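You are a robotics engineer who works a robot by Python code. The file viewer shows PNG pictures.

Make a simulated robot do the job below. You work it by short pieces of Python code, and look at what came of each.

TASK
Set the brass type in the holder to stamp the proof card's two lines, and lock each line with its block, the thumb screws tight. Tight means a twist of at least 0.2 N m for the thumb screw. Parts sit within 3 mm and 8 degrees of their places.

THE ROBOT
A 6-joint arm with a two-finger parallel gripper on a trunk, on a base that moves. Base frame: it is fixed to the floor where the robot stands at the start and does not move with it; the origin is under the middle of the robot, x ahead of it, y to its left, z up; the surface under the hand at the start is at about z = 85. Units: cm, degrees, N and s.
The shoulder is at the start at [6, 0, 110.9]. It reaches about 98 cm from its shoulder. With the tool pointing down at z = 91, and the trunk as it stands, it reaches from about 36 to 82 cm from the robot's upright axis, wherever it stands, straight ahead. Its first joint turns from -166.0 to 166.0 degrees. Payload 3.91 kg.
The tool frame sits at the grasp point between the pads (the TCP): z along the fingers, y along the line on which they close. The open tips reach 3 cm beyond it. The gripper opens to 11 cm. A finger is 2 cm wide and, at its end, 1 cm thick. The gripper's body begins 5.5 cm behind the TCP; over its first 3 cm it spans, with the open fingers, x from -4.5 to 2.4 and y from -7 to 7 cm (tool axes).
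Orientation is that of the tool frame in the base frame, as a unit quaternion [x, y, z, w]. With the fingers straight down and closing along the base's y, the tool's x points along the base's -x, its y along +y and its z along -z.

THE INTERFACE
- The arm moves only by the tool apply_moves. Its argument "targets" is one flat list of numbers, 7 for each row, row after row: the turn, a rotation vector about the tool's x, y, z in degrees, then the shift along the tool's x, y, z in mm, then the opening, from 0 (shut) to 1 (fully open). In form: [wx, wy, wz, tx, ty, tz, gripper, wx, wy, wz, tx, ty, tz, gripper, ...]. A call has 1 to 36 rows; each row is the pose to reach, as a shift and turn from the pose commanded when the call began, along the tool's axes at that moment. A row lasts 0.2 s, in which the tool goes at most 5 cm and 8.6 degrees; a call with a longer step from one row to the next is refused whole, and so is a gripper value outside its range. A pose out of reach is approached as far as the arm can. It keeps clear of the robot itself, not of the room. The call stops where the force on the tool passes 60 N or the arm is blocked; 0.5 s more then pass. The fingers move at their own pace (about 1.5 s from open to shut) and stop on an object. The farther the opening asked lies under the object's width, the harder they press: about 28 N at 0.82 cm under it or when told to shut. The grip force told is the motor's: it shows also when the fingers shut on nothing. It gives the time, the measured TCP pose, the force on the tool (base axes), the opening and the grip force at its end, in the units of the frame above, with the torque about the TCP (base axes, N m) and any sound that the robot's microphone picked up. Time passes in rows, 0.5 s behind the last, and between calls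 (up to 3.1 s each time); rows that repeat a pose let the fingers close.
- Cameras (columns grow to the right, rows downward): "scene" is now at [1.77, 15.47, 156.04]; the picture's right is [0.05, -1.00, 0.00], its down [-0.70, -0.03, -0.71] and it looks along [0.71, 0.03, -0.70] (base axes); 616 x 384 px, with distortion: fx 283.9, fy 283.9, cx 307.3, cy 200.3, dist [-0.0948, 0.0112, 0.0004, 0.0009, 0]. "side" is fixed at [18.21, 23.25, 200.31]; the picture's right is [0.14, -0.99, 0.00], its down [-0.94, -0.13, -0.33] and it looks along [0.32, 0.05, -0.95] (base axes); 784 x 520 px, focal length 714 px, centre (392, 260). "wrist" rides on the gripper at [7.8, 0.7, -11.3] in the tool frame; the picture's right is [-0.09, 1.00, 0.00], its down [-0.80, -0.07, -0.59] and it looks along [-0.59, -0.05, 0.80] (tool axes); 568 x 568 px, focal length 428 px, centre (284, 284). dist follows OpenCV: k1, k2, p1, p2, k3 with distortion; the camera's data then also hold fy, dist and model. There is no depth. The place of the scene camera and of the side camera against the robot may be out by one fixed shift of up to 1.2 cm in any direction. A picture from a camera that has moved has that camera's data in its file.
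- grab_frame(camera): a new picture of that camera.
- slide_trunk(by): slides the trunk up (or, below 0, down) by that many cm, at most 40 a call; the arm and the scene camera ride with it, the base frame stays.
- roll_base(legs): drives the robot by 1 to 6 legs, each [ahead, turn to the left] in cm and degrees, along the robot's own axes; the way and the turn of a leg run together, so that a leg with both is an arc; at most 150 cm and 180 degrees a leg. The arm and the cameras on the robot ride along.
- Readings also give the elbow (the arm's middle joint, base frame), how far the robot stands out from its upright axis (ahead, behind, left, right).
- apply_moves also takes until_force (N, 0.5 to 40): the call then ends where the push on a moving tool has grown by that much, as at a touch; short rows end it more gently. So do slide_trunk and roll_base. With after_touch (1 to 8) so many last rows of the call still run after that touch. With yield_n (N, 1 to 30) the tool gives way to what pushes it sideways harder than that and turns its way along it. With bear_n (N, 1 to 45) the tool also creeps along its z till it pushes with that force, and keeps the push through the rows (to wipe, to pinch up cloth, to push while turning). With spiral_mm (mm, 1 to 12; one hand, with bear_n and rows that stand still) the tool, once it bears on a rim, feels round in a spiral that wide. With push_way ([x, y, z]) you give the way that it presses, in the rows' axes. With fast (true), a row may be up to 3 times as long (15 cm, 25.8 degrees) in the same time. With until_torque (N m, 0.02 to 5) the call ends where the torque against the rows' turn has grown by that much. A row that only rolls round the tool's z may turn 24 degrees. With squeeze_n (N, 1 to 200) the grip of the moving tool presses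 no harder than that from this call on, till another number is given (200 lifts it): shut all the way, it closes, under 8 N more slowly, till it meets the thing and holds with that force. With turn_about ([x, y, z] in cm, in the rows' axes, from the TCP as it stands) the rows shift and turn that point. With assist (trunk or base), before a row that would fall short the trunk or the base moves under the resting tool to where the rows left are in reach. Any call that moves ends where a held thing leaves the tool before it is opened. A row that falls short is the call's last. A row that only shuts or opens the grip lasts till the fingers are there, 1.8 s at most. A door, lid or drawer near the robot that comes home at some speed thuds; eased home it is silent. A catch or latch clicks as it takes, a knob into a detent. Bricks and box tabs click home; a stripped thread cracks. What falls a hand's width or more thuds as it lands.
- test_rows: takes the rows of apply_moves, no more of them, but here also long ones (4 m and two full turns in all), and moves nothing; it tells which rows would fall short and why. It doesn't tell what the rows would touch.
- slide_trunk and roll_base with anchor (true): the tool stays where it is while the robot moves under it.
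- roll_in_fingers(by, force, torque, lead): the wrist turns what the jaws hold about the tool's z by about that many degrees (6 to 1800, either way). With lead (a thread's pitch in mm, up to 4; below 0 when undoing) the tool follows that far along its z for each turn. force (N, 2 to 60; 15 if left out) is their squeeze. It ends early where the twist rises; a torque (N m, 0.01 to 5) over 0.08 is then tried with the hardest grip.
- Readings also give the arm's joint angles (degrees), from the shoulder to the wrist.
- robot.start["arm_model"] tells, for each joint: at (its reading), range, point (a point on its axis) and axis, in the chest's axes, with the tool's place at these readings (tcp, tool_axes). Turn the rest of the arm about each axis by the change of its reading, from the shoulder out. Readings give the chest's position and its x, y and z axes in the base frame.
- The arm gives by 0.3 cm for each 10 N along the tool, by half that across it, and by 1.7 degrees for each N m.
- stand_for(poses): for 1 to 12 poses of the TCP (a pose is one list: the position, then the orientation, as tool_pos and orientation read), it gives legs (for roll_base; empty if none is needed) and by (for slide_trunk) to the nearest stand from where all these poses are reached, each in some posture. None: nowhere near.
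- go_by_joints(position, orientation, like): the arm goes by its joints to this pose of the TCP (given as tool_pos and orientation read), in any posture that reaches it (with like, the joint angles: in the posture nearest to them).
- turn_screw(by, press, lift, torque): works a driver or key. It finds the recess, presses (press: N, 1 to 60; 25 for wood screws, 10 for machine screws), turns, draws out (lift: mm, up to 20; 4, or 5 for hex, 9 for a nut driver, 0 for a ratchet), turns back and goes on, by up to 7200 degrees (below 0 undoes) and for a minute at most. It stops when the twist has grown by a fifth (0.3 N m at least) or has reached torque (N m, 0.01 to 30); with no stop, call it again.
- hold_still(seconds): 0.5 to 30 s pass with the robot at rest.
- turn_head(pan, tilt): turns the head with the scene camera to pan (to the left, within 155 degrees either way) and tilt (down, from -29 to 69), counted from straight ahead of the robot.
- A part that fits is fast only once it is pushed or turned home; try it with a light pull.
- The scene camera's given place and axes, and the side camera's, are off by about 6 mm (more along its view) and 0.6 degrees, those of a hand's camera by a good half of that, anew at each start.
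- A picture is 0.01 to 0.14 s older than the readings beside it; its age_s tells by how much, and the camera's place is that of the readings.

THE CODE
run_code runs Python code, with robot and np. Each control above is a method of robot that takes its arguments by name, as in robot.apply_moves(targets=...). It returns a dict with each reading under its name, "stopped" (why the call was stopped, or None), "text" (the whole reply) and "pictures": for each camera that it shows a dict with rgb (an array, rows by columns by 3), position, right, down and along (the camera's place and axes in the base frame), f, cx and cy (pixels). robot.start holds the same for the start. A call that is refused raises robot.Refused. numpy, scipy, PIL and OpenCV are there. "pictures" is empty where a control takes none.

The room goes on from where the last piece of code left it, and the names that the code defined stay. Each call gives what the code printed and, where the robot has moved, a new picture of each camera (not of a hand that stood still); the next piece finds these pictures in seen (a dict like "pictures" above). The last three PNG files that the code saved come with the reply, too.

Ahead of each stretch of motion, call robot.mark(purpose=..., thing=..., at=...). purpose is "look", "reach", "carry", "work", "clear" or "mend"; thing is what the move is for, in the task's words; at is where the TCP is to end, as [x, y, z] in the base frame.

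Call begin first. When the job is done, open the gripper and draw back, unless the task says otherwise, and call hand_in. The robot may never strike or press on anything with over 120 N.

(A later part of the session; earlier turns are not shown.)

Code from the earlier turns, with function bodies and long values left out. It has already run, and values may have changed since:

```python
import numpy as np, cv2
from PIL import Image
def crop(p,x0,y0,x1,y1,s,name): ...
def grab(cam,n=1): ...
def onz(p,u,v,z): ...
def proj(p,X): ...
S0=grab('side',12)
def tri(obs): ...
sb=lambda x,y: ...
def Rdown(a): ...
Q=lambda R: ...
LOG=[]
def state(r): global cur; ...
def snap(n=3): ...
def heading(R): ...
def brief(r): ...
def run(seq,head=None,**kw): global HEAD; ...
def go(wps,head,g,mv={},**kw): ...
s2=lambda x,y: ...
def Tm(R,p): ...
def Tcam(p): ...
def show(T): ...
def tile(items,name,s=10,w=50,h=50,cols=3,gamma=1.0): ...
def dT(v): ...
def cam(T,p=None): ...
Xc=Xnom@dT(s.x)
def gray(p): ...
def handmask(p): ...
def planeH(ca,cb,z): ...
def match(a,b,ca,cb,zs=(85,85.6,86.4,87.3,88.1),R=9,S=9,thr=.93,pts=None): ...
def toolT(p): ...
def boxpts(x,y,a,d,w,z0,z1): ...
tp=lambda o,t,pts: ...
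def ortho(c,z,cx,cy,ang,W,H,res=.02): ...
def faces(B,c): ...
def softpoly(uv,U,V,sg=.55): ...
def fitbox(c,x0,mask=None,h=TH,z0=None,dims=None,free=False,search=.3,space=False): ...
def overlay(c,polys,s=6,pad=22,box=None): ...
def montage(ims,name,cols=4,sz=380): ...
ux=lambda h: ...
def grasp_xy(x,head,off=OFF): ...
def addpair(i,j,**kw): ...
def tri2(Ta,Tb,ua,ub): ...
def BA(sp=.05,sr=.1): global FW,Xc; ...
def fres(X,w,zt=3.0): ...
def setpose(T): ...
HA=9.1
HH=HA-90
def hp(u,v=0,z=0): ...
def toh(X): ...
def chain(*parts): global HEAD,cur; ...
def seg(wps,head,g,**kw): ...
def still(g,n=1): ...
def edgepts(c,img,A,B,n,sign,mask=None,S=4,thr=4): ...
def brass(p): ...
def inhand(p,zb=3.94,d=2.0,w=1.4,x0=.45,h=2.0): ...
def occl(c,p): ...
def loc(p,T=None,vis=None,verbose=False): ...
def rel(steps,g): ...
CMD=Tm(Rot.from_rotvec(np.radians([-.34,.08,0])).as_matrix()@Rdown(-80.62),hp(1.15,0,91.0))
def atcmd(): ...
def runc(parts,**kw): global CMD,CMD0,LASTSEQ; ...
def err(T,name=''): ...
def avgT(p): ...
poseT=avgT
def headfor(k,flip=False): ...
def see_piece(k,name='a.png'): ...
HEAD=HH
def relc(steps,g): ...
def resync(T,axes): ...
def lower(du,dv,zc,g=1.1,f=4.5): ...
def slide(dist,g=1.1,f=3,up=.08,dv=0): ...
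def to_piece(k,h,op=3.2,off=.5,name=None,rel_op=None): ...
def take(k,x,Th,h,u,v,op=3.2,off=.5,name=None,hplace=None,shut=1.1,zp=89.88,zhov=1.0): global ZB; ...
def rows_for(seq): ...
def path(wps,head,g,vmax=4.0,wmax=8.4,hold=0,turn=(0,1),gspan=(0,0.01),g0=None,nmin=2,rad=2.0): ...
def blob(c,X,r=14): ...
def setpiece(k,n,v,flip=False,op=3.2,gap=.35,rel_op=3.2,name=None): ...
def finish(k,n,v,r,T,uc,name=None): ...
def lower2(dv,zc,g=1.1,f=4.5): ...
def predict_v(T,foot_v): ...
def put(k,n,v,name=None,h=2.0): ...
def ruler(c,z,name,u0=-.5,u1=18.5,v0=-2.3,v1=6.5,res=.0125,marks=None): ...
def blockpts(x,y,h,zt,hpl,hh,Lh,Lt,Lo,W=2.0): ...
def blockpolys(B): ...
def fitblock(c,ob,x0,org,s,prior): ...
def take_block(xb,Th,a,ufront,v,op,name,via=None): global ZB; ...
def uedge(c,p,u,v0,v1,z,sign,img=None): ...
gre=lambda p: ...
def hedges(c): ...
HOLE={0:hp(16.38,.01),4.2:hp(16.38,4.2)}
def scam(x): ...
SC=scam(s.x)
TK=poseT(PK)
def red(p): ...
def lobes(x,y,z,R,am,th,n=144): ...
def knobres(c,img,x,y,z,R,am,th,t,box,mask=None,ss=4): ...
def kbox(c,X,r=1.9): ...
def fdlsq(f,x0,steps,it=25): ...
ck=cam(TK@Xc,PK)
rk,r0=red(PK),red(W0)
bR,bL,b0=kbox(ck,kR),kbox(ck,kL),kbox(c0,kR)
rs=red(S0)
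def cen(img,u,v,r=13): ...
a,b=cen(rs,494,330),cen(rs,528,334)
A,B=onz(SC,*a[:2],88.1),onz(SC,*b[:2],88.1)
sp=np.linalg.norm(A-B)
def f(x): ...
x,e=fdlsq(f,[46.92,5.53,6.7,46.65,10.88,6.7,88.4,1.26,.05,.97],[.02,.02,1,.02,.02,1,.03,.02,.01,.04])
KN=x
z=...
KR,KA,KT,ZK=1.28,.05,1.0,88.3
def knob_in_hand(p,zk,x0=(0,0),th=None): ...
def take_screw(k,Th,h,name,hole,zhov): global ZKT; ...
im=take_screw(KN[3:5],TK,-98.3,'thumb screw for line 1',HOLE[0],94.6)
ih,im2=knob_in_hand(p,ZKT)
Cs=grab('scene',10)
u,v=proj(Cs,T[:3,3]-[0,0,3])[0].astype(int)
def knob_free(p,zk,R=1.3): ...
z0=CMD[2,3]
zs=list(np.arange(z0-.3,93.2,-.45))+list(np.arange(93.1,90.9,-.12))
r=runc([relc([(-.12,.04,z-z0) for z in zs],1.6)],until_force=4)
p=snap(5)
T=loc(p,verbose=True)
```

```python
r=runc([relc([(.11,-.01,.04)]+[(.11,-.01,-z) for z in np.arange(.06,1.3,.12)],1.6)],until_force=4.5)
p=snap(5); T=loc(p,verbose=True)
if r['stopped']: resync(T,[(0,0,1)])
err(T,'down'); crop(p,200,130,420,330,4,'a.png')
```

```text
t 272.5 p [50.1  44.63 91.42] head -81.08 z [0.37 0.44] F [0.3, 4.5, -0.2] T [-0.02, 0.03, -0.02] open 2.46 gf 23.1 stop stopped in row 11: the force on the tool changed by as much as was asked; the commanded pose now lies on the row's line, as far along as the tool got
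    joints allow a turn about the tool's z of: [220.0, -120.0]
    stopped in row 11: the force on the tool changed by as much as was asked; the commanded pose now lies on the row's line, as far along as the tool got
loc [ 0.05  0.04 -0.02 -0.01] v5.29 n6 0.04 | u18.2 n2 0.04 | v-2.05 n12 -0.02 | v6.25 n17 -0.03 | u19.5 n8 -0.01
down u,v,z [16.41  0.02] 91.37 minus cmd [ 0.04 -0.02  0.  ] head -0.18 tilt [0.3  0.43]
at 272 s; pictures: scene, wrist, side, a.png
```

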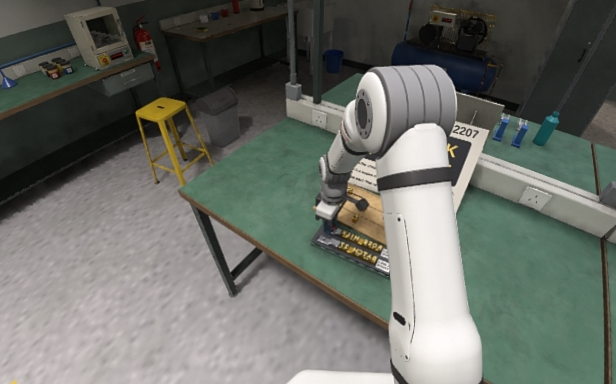

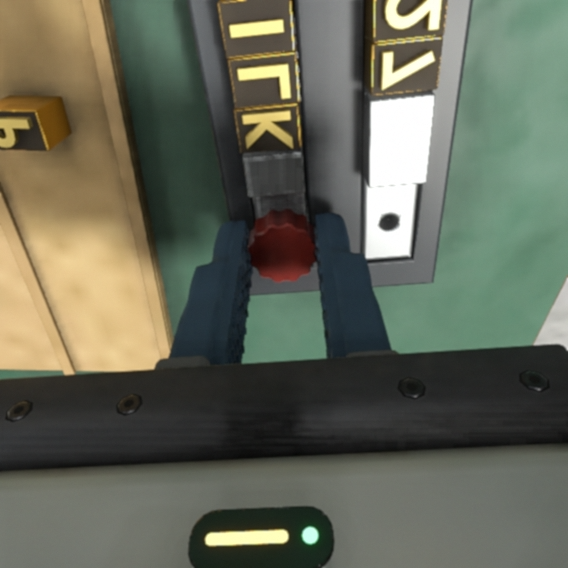

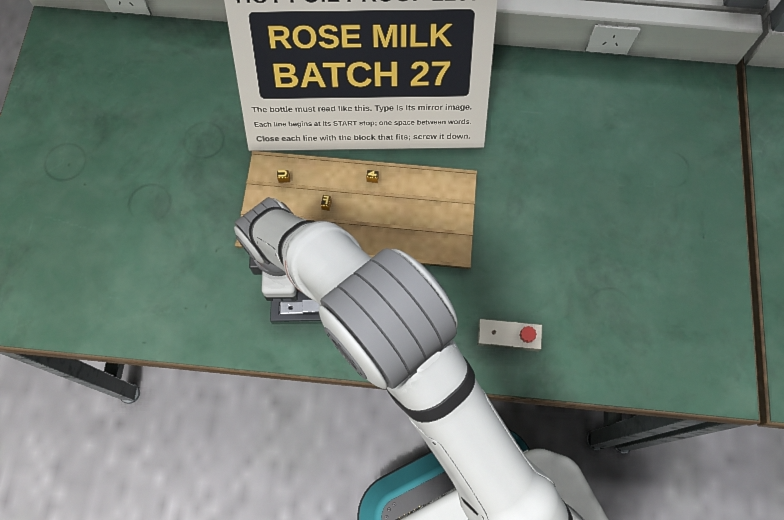

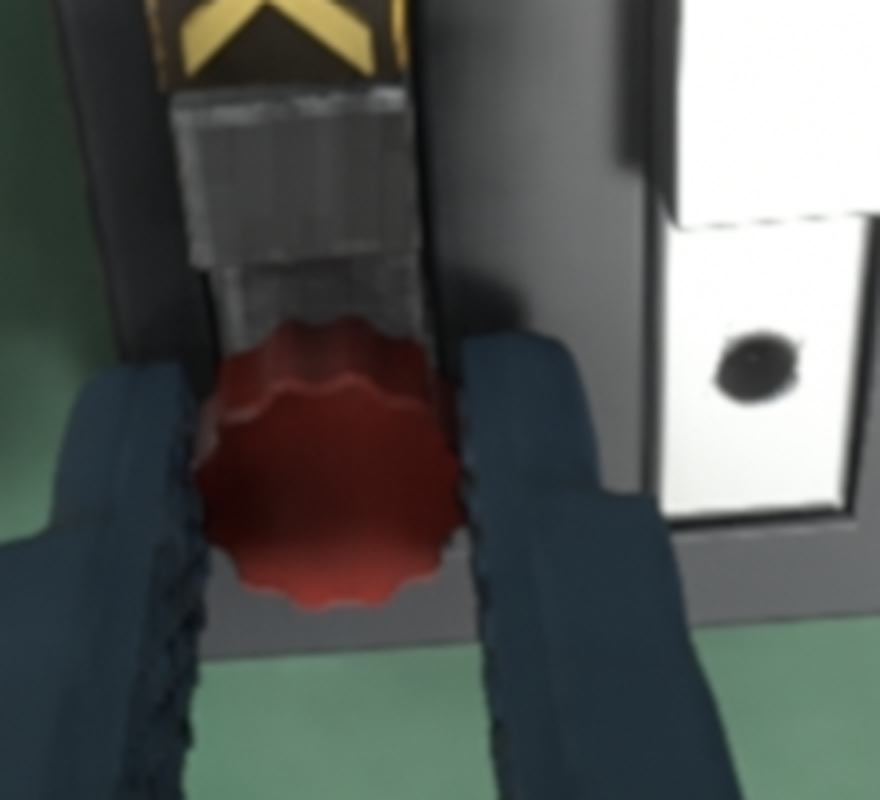

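```python
robot.mark(purpose='work',thing='thumb screw for line 1',at=(HOLE[0]+[0,0,91.1]).tolist())
def rowsc(steps):
    """steps: (du,dv,dz,heading,opening) from the commanded place"""
    def f():
        p0,_=state(cur); return [(p0+a*ux(HA+90)-b*ux(HA)+[0,0,c],Rdown(h),g) for a,b,c,h,g in steps]
    f.head=steps[-1][3]; return f
r=runc([rowsc([(.06,0,-.08,HH,1.6),(.06,0,-.08,HH-15,1.6),(.06,0,-.08,HH-30,1.6)]+[(.06,0,-.08,HH-30,1.6)]*2)],until_torque=.12)
p=snap(5); T=loc(p,verbose=True); err(T); crop(p,180,130,420,330,4,'a.png'); print(knob_free(p,2.1))
```

```text
t 273.6 p [50.08 44.64 91.41] head -110.93 z [0.38 0.26] F [0.0, 3.9, 1.0] T [-0.04, 0.04, 0.0] open 2.46 gf 23.6 stop None
    mean force: [-0.06, 4.19, 0.57]
    joints allow a turn about the tool's z of: [190.0, -150.0]
loc [ 0.04 -0.03  0.02  0.15] v3.11 n6 -0.01 | u18.2 n4 0.03 | v-2.05 n16 0.01 | v6.25 n13 0.01 | u19.5 n10 -0.00
 u,v,z [16.4   0.01] 91.38 minus cmd [-0.03 -0.03  0.09] head 0.07 tilt [0.33 0.27]
(array([-0.12, -0.01, 14.6 ,  1.26,  1.3 ]), np.float32(0.050776012))
at 274 s; pictures: scene, wrist, side, a.png
```

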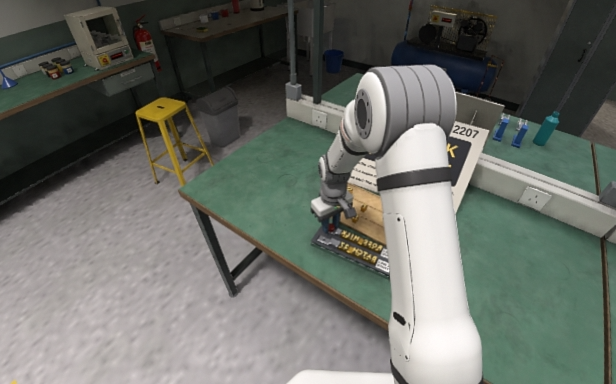

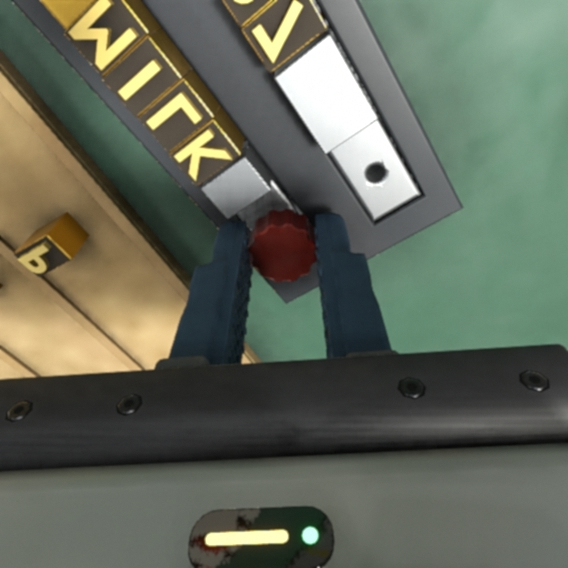

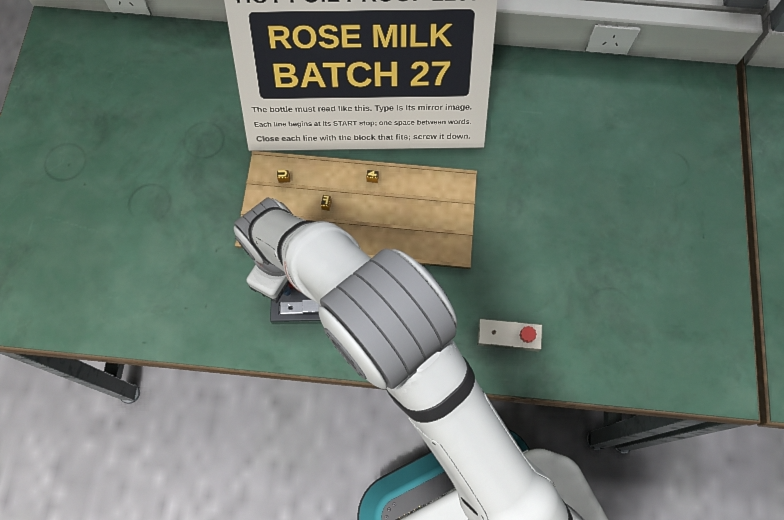

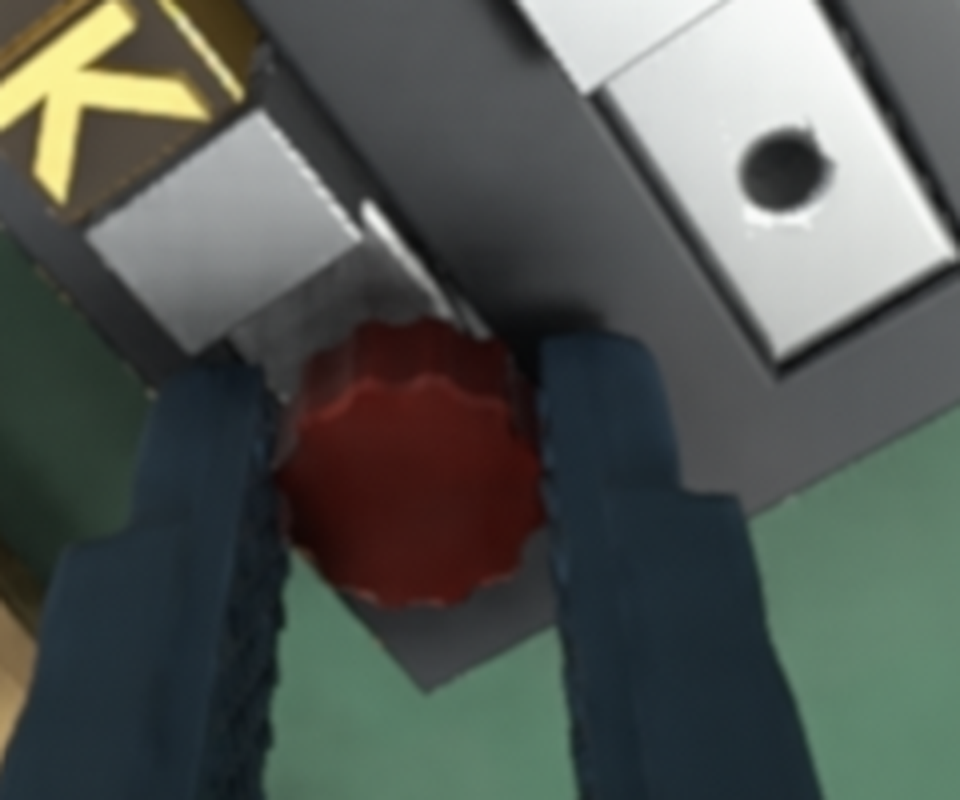

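```python
def strokes(n,dz=0,op=3.02,push=.1,tq=.1,A=30,shut=1.6,du=0,dv=0):
    st=[]
    for i in range(n):
        z=dz; a=(du,dv)
        st+=[(*((0,0) if i==0 else a),0 if i==0 else z-push,HH-A,op)]
        st+=[(*a,z,HH-A+2*A*k/3,op) for k in(1,2,3)]+[(*a,z,HH+A,shut)]+[(*a,z-push,HH+A-2*A*k/3,shut) for k in(1,2,3)]
    return runc([rowsc(st)],until_torque=tq)
try: r=strokes(3)
except robot.Refused as e:
    print('refused',e); r=strokes(3,push=0)
def knob_world(p,T,hole):
    c=cam(T@Xc,p); img=red(p); a=p['f32']; m=cv2.dilate(((a[...,2]>a[...,0]+4)&(a.sum(2)<300)).astype(np.uint8),np.ones((5,5))).astype(np.float32)
    box=kbox(c,hole+[0,0,89.1]); t0=min(range(0,30,3),key=lambda t:np.sum(knobres(c,img,hole[0],hole[1],89.2,1.27,KA,t,1.15,box,m)**2))
    s=np.cross([0,0,1],T[:3,0])
    x,e=fdlsq(lambda x:knobres(c,img,*(hole+x[2]*s)[:2],x[0],1.27,KA,x[1],1.15,box,m),[89.2,t0,0],[.03,1,.02]); return x,e
print('before',knob_world(p,T,HOLE[0]))
p=snap(5); T=loc(p); err(T); print('after',knob_world(p,T,HOLE[0])); crop(p,180,130,420,330,4,'a.png')
```

```text
t 281.9 p [49.97 44.73 91.47] head -111.10 z [ 0.06 -0.09] F [-2.7, -0.5, 3.2] T [-0.01, 0.03, 0.0] open 2.46 gf 24.5 stop None
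    joints allow a turn about the tool's z of: [190.0, -150.0]
before (array([89.47, 23.99, -0.04]), np.float32(0.045022573))
 u,v,z [16.34  0.05] 91.41 minus cmd [-0.09  0.01  0.22] head 0.09 tilt [ 0.07 -0.06]
after (array([89.41, 25.48, -0.04]), np.float32(0.04445391))
at 282 s; pictures: scene, wrist, side, a.png
```

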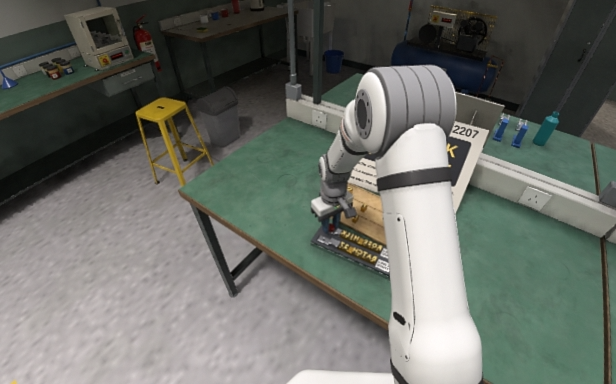

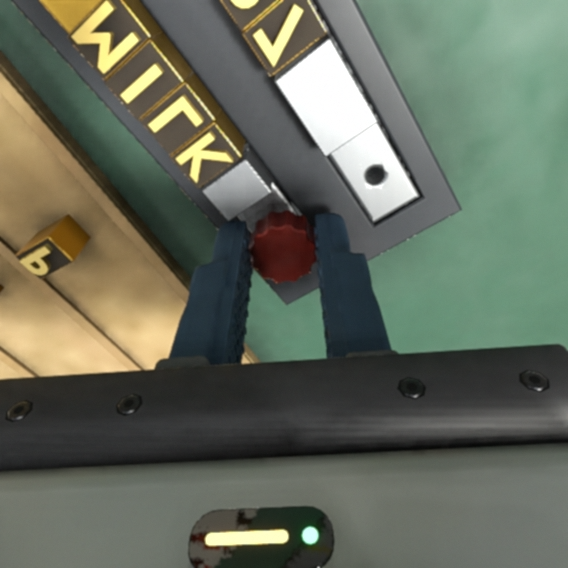

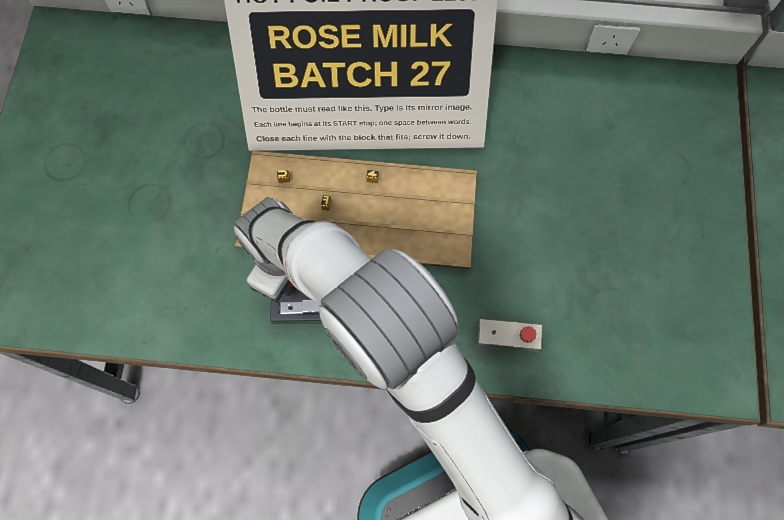

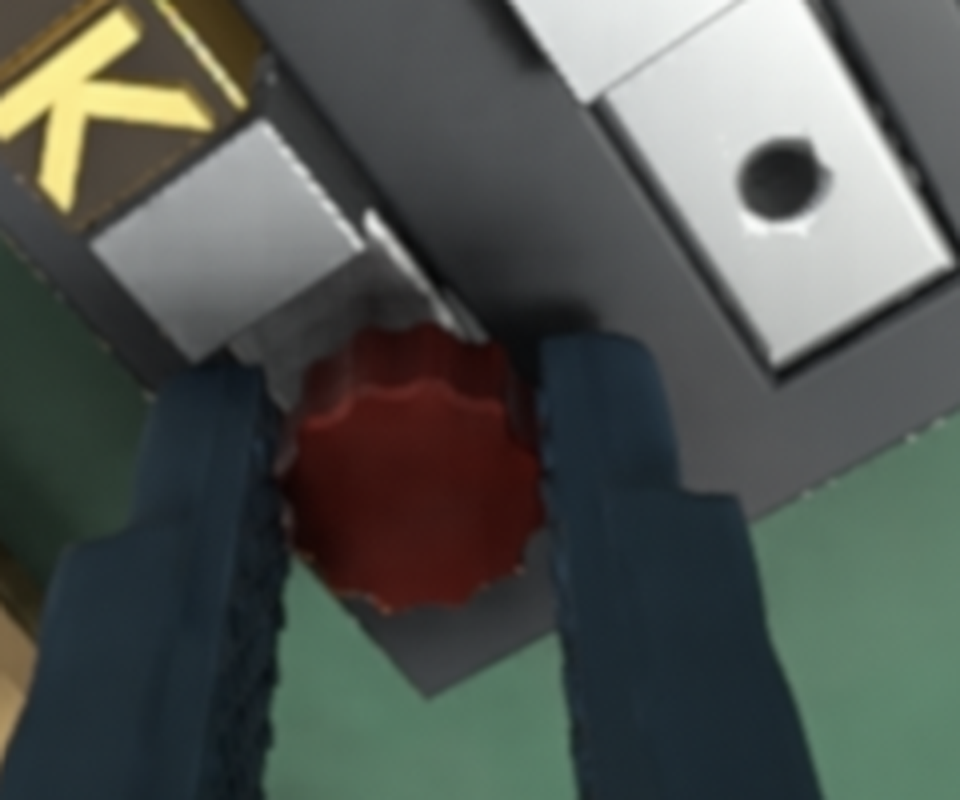

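```python
print(cur['joint angles'])
dz=92.02-CMD[2,3]
r=runc([rowsc([(0,0,.1,HH-30,3.02),(0,0,dz,HH-30,3.02),(0,0,dz,HH-10,3.02),(0,0,dz,HH+10,3.02),(0,0,dz,HH+30,3.02)])])
p=snap(5); T=loc(p,verbose=True); err(T); print(knob_world(p,T,HOLE[0])); crop(p,180,130,420,330,4,'a.png')
c=cam(T@Xc,p)
Image.fromarray(overlay(c,[[hp(u,v+a,88.77) for u,a in[(u0,-1),(14.33,-1),(14.33,1),(u0,1)]] for v,u0 in((0,12.88),(4.2,11.48))],s=4,box=(200,60,480,300))).save('b.png')
```

```text
[-13.7, 38.8, 0.0, 105.2, -0.2, 35.9, -20.2]
t 283.2 p [50.27 44.76 92.12] head -50.93 z [-0.1   0.05] F [0.4, -0.4, -0.2] T [-0.01, 0.01, 0.01] open 3.08 gf 0.0 stop None
    joints allow a turn about the tool's z of: [250.0, -90.0]
loc [-0.02  0.11  0.02 -0.04] v-1.09 n4 0.08 | u18.2 n1 0.03 | v5.29 n2 0.05 | v-2.05 n11 -0.01 | v6.25 n9 -0.02 | u19.5 n8 0.01
 u,v,z [16.33 -0.07] 92.2 minus cmd [-0.1  -0.11  0.18] head -0.06 tilt [-0.09  0.01]
(array([89.38, 24.49,  0.02]), np.float32(0.07010976))
at 283 s; pictures: scene, wrist, side, a.png, b.png
```

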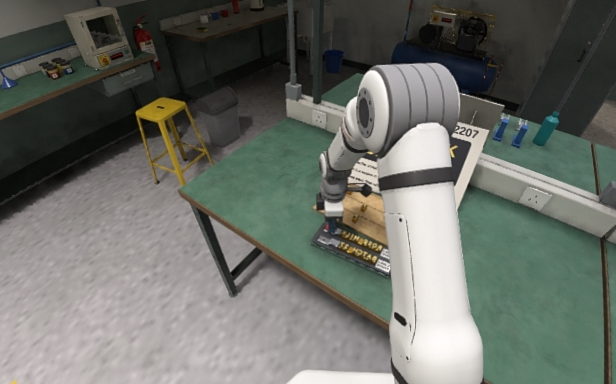

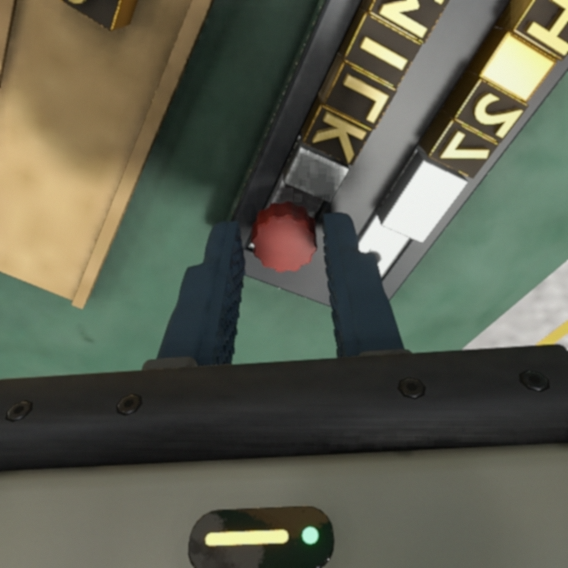

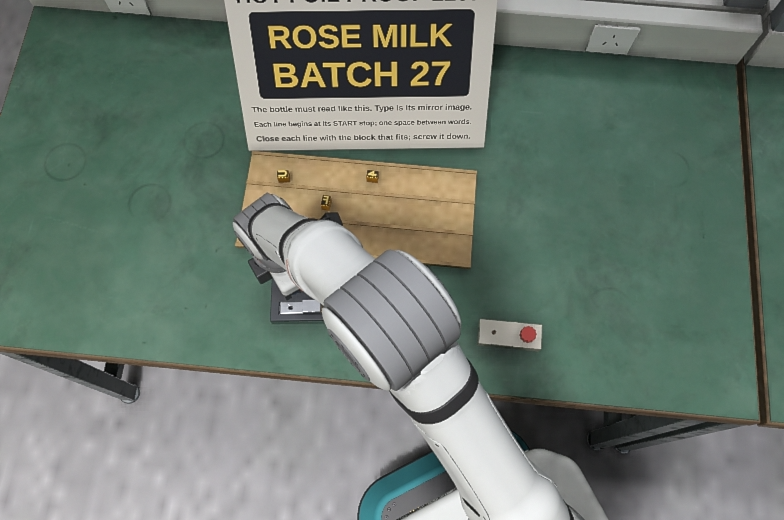

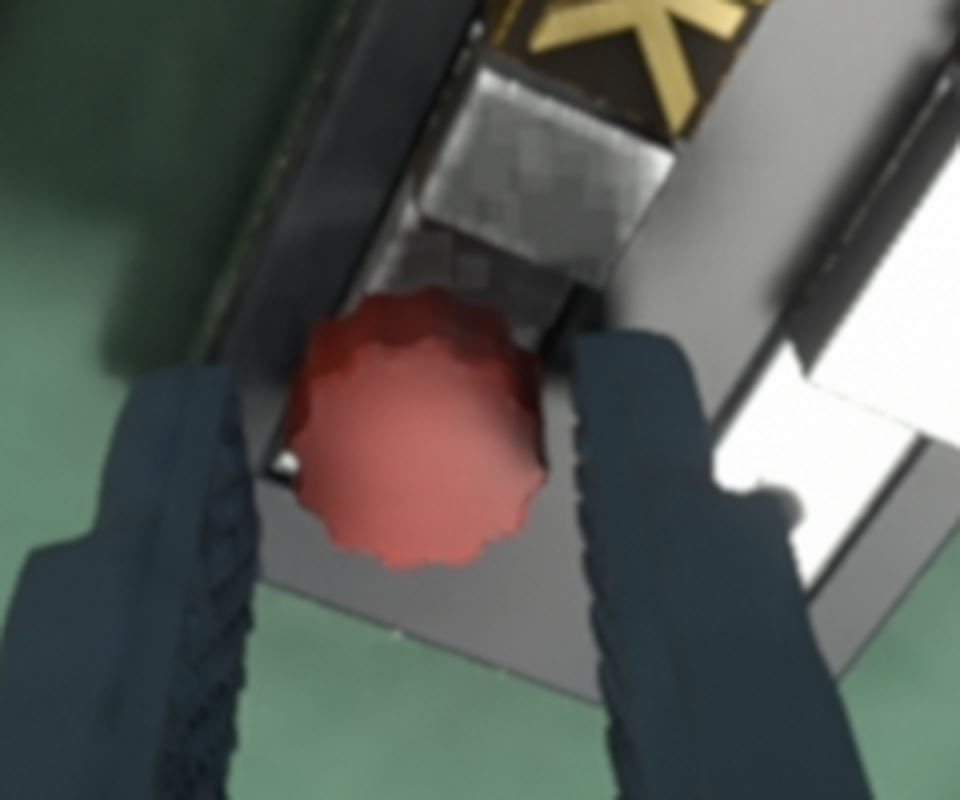

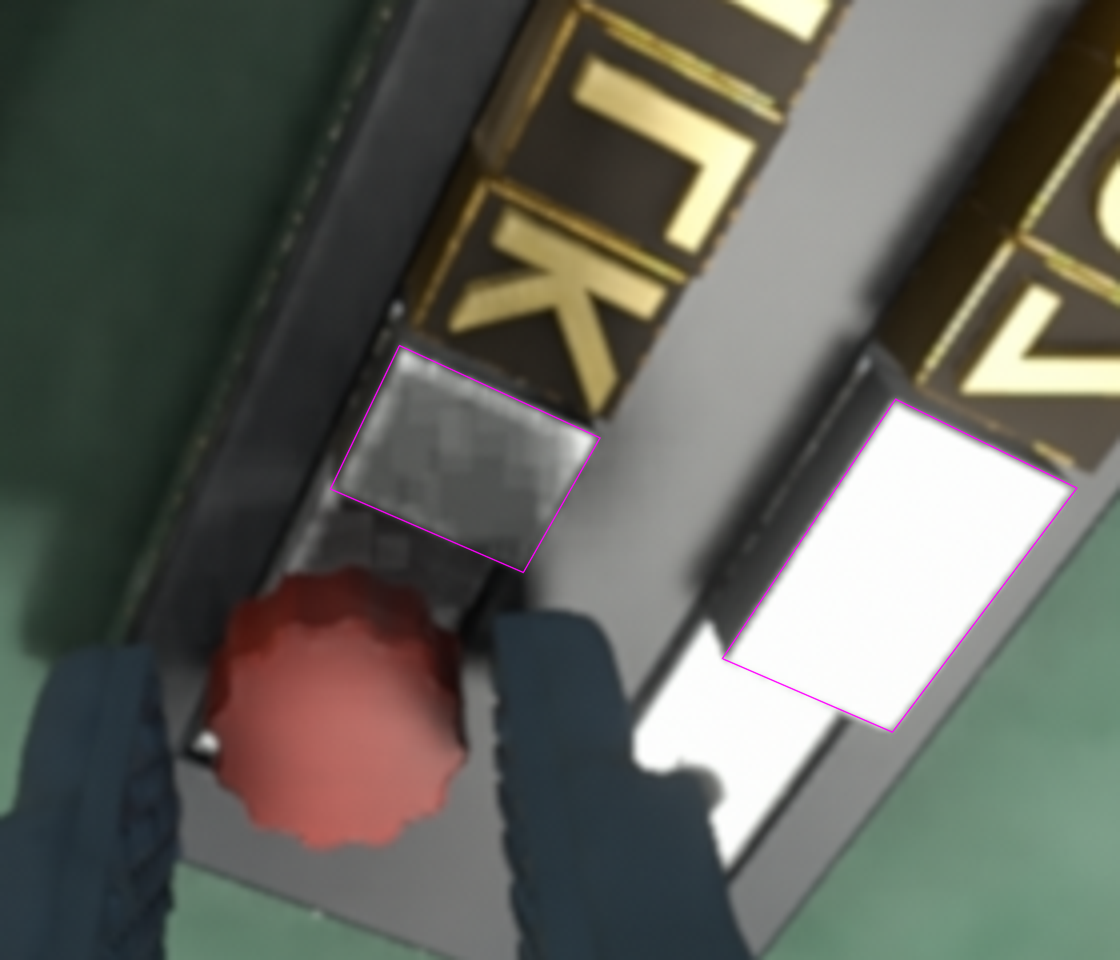

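```python
def roll(h0,h1,a,g): n=int(np.ceil(abs(h1-h0)/23.7)); return [(*a,h0+(h1-h0)*k/n,g) for k in range(1,n+1)]
HT,HB=HH+120,HH-210
a=(.04,.08,-.27)
r=runc([rowsc([(*a,HH+30,3.02)]+roll(HH+30,HT,a,3.02))],until_torque=.1)
p=snap(5); T=loc(p,verbose=True); err(T); print(knob_world(p,T,HOLE[0]))
assert r['stopped'] is None and 91.86<T[2,3]<92.08
z=(0,0,0)
r=runc([rowsc([(*z,HT,1.7)]+roll(HT,HB,z,1.7))],until_torque=.1)
p=snap(5); T=loc(p,verbose=True); err(T); print(knob_world(p,T,HOLE[0])); crop(p,180,130,420,330,4,'a.png')
```

```text
t 284.7 p [50.08 44.66 91.87] head 38.90 z [0.18 0.18] F [-0.6, -0.5, 0.3] T [-0.01, 0.02, 0.05] open 3.08 gf 0.0 stop None
    joints allow a turn about the tool's z of: [340.0, 0.0]
loc [-0.11  0.03 -0.05 -0.51] v-1.09 n4 0.01 | v1.09 n1 0.01 | u18.2 n2 0.04 | v3.11 n4 0.10 | v5.29 n3 0.01 | v-2.05 n15 -0.04 | v6.25 n3 -0.09 | u19.5 n8 -0.00
 u,v,z [16.3   0.02] 91.85 minus cmd [-0.17 -0.1   0.1 ] head -0.70 tilt [0.2  0.17]
(array([89.3 , 24.43, -0.04]), np.float32(0.06640243))
Traceback (most recent call last):
  File "code68", line 7, in <module>
    assert r['stopped'] is None and 91.86<T[2,3]<92.08
           ^^^^^^^^^^^^^^^^^^^^^^^^^^^^^^^^^^^^^^^^^^^
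AssertionError
at 285 s; pictures: scene, wrist, side
```

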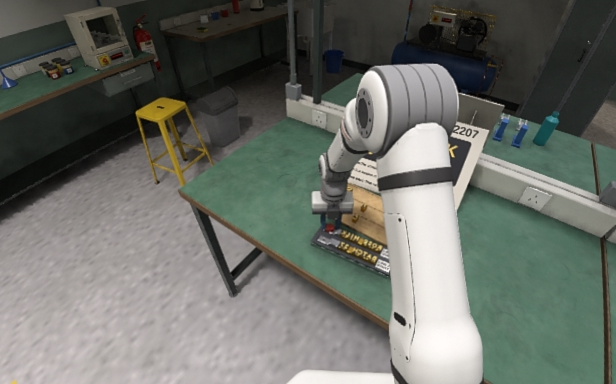

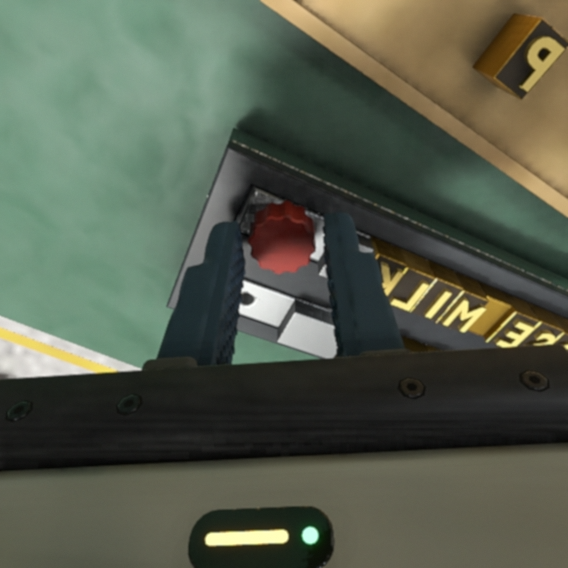

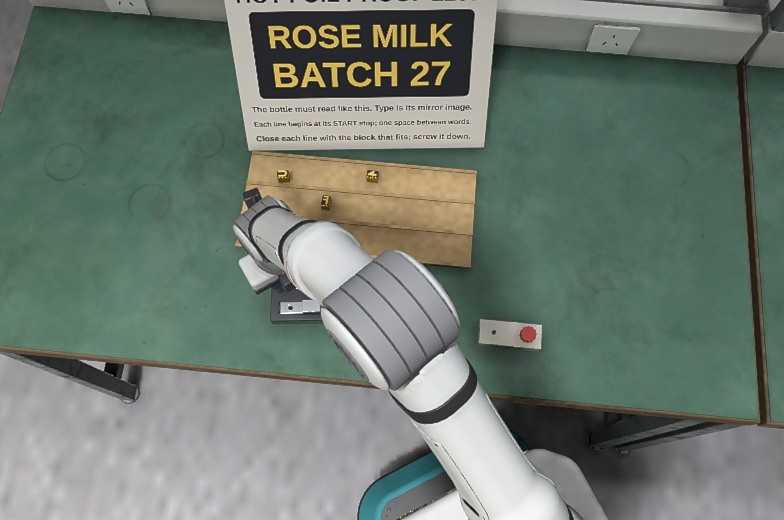

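```python
a=(.03,0,.08)
r=runc([rowsc([(*a,HT,3.02),(*a,HT,1.7)]+roll(HT,HB,a,1.7))],until_torque=.1)
p=snap(5); T=loc(p,verbose=True); err(T); print(knob_world(p,T,HOLE[0])); crop(p,180,130,420,330,4,'a.png')
```

```text
t 288.7 p [50.1  44.69 91.84] head 68.91 z [0.12 0.22] F [2.0, 1.7, 0.1] T [0.01, -0.04, 0.03] open 2.45 gf 27.3 stop None
    joints allow a turn about the tool's z of: [10.0, -330.0]
loc [-0.18  0.07  0.02  0.07] v-1.09 n1 0.08 | u18.2 n3 0.01 | v5.29 n1 0.06 | u18.2 n4 -0.00 | v-2.05 n10 -0.01 | v6.25 n5 -0.01 | u19.5 n7 0.00
 u,v,z [16.24  0.06] 91.87 minus cmd [-0.26 -0.06  0.04] head -0.22 tilt [0.18 0.16]
(array([89.4 , 25.19, -0.06]), np.float32(0.072628625))
at 289 s; pictures: scene, wrist, side, a.png
```

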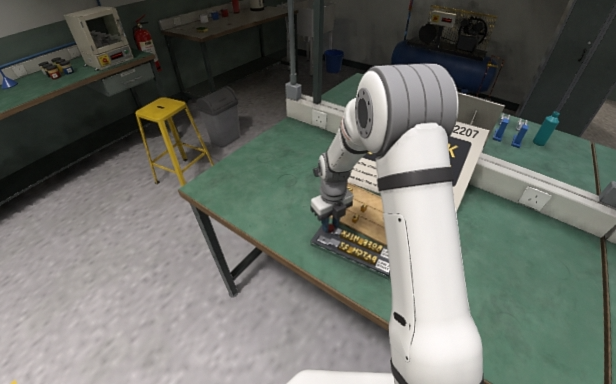

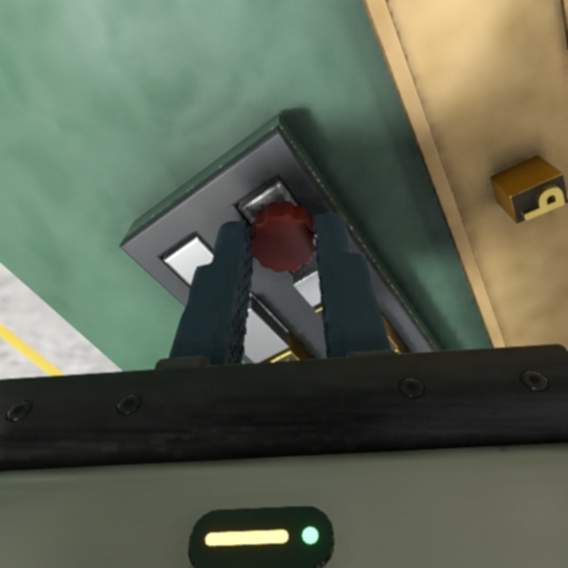

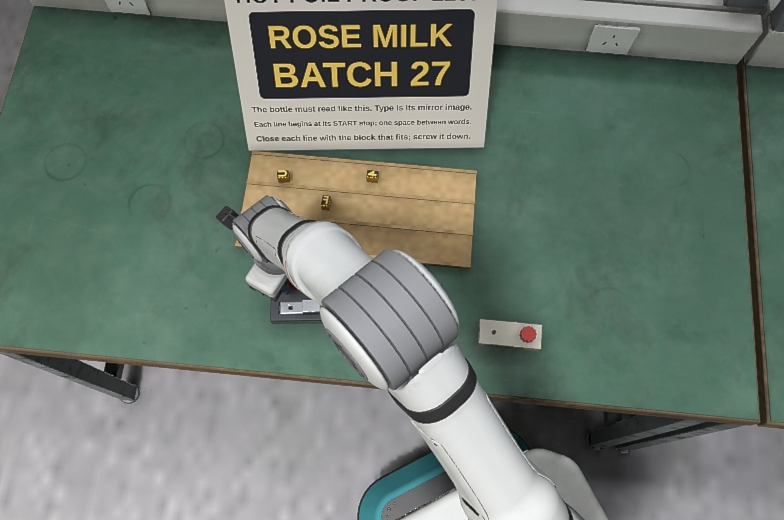

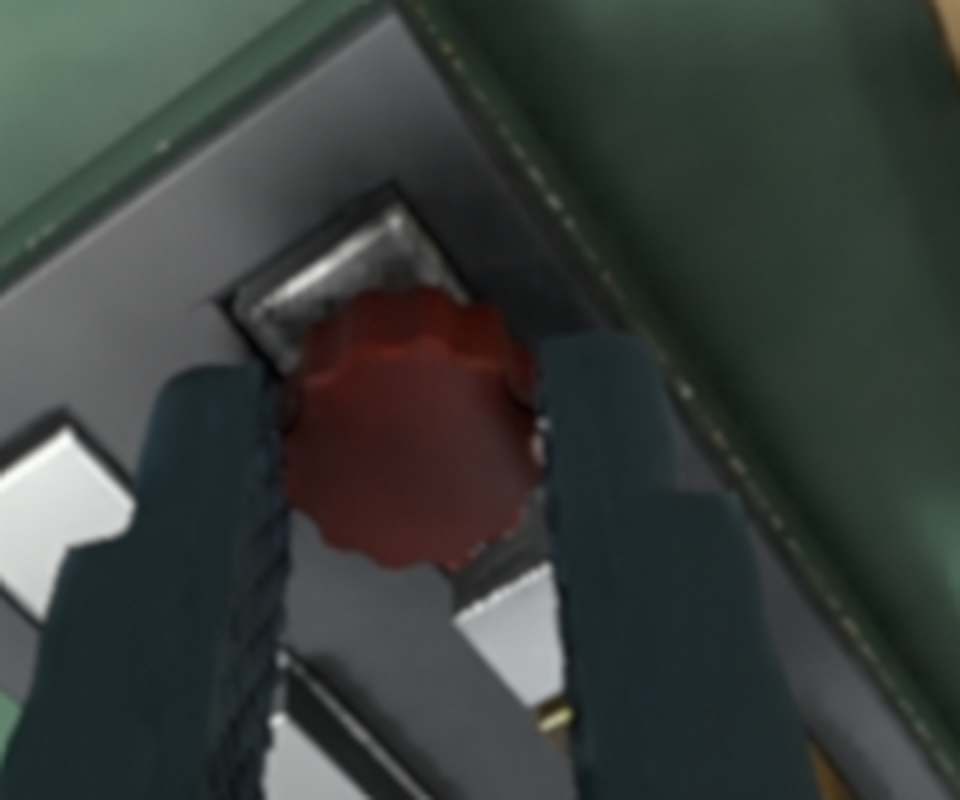

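```python
pHT=LOG[-2]
a=(0,0,.03)
r=runc([rowsc([(0,0,0,HB,3.02)]+roll(HB,HT,a,3.02))],until_torque=.1)
p=snap(5); T=loc(p,verbose=True); err(T); print(knob_world(p,T,HOLE[0]))
montage([np.array(Image.fromarray(q['rgb']).crop((200,120,380,300)).resize((720,720),Image.BICUBIC)) for q in(pHT,p)],'a.png',cols=2,sz=720)
def shift(a,b,box):
    x0,y0,x1,y1=box; sc=cv2.matchTemplate(b[y0-8:y1+8,x0-8:x1+8],a[y0:y1,x0:x1],cv2.TM_CCOEFF_NORMED); j,i=np.unravel_index(sc.argmax(),sc.shape)
    q=lambda l,c,r:(l-r)/(2*(l-2*c+r)); return np.array([i-8+q(*sc[j,i-1:i+2]),j-8+q(*sc[j-1:j+2,i]),sc.max()])
print('knob',shift(red(pHT).astype(np.float32),red(p).astype(np.float32),(252,195,312,282)),'holder corner',shift(gray(pHT),gray(p),(215,120,275,195)))
```

```text
t 292.7 p [50.04 44.71 91.93] head 39.15 z [0.03 0.25] F [0.0, -0.1, -0.3] T [0.04, 0.03, 0.01] open 3.03 gf 0.1 stop None
    joints allow a turn about the tool's z of: [340.0, 0.0]
loc [ 0.    0.09 -0.01 -0.58] v-1.09 n5 0.01 | v1.09 n1 -0.00 | v3.11 n5 0.09 | v5.29 n4 -0.00 | v-2.05 n12 -0.02 | v6.25 n3 -0.10
 u,v,z [16.47  0.06] 91.94 minus cmd [-0.03 -0.06  0.08] head -0.65 tilt [0.05 0.22]
(array([89.03, 24.18,  0.15]), np.float32(0.07725469))
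knob [-0.16 -3.79  0.99] holder corner [-0.06 -2.68  0.99]
at 293 s; pictures: scene, wrist, side, a.png
```

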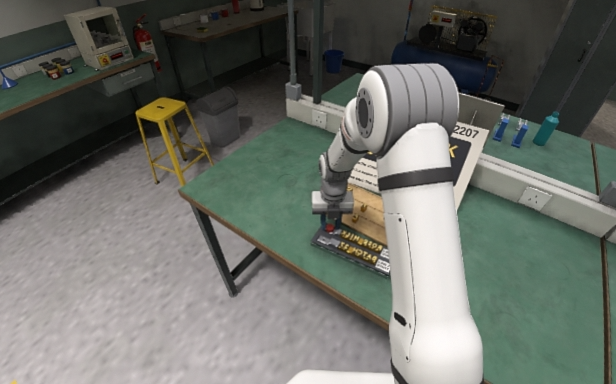

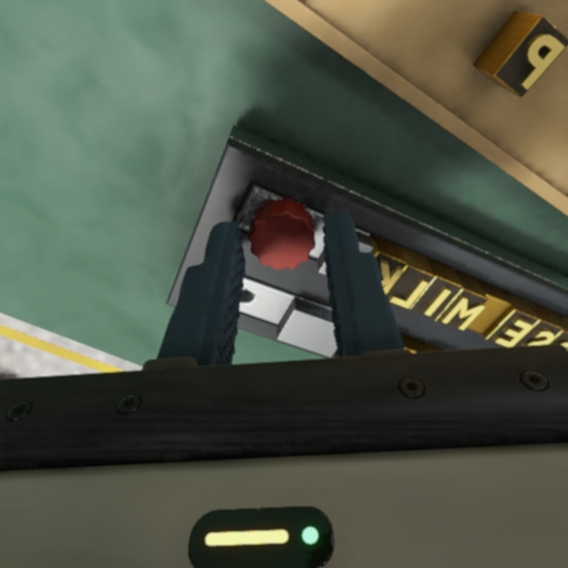

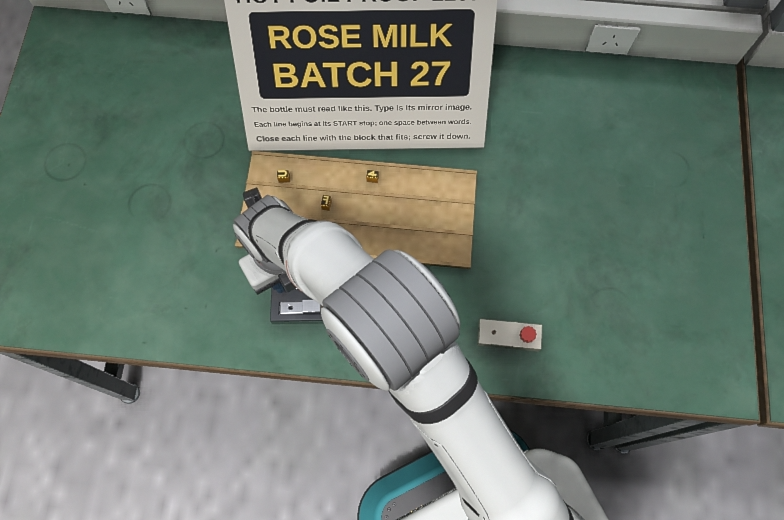

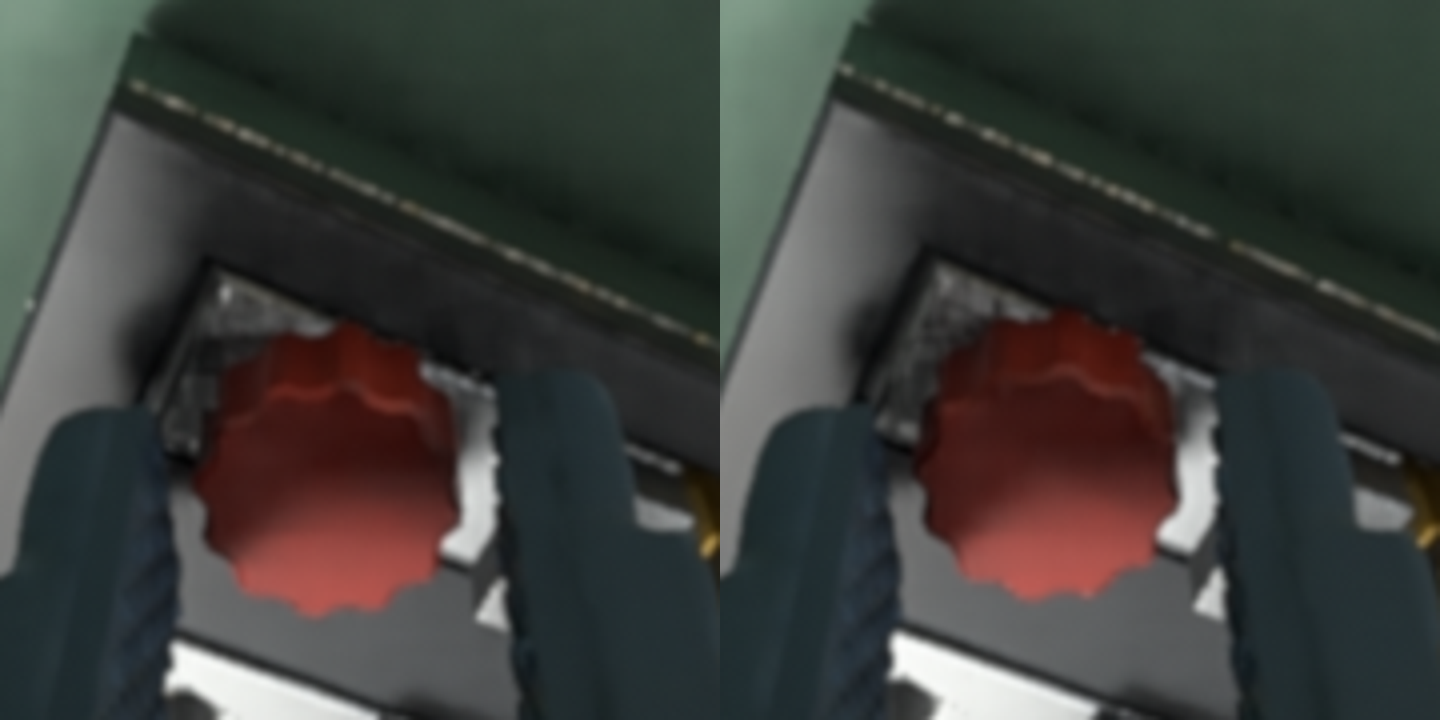

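```python
def sync_heading():
    global HEAD
    hs=[heading(s[1]) for s in LASTSEQ]; p=snap(3); T=poseT(p); h=heading(T)
    j7=cur['joint angles'][6]; h+=360*round(((-110.9-(j7+20.2))-h)/360)
    CMD[:3,:3]=Rdown(h); HEAD=h; return h
z=(0,0,0)
def long_fwd(tq=.1): 
    r=runc([rowsc([(*z,HT,1.7)]+roll(HT,HB,z,1.7))],until_torque=tq)
    if r['stopped']: print('heading',sync_heading())
    return r
def long_back():
    r=runc([rowsc([(*z,HB,3.02)]+roll(HB,HT,z,3.02))],until_torque=.1); assert r['stopped'] is None
    p=snap(5); k=shift(red(pHT).astype(np.float32),red(p).astype(np.float32),(252,195,312,282)); h=shift(gray(pHT),gray(p),(215,120,275,195))
    print('sunk since first',-(k[1]-1.08*h[1])/13,k,h,'tool z',poseT(p)[2,3])
r=long_fwd()
if r['stopped'] is None:
    long_back(); r=long_fwd()
p=snap(4); crop(p,180,130,420,330,4,'a.png')
```

```text
t 296.4 p [50.08 44.68 91.83] head 68.97 z [0.03 0.16] F [1.3, 3.8, -0.7] T [0.06, 0.03, 0.01] open 2.43 gf 27.3 stop None
    joints allow a turn about the tool's z of: [10.0, -330.0]
t 300.1 p [50.07 44.86 92.07] head 39.01 z [-0.08  0.22] F [-0.1, 0.1, 0.5] T [0.03, 0.01, -0.02] open 3.04 gf 0.1 stop None
    joints allow a turn about the tool's z of: [340.0, 0.0]
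sunk since first 0.20869720933529048 [ 2.16 -2.68  0.98] [2.2  0.03 0.99] tool z 91.94293471092695
t 304.5 p [49.96 44.72 91.87] head 68.97 z [0.09 0.06] F [-0.4, -0.8, -0.3] T [0.01, 0.01, -0.05] open 2.47 gf 27.7 stop None
    joints allow a turn about the tool's z of: [10.0, -330.0]
at 305 s; pictures: scene, wrist, side, a.png
```

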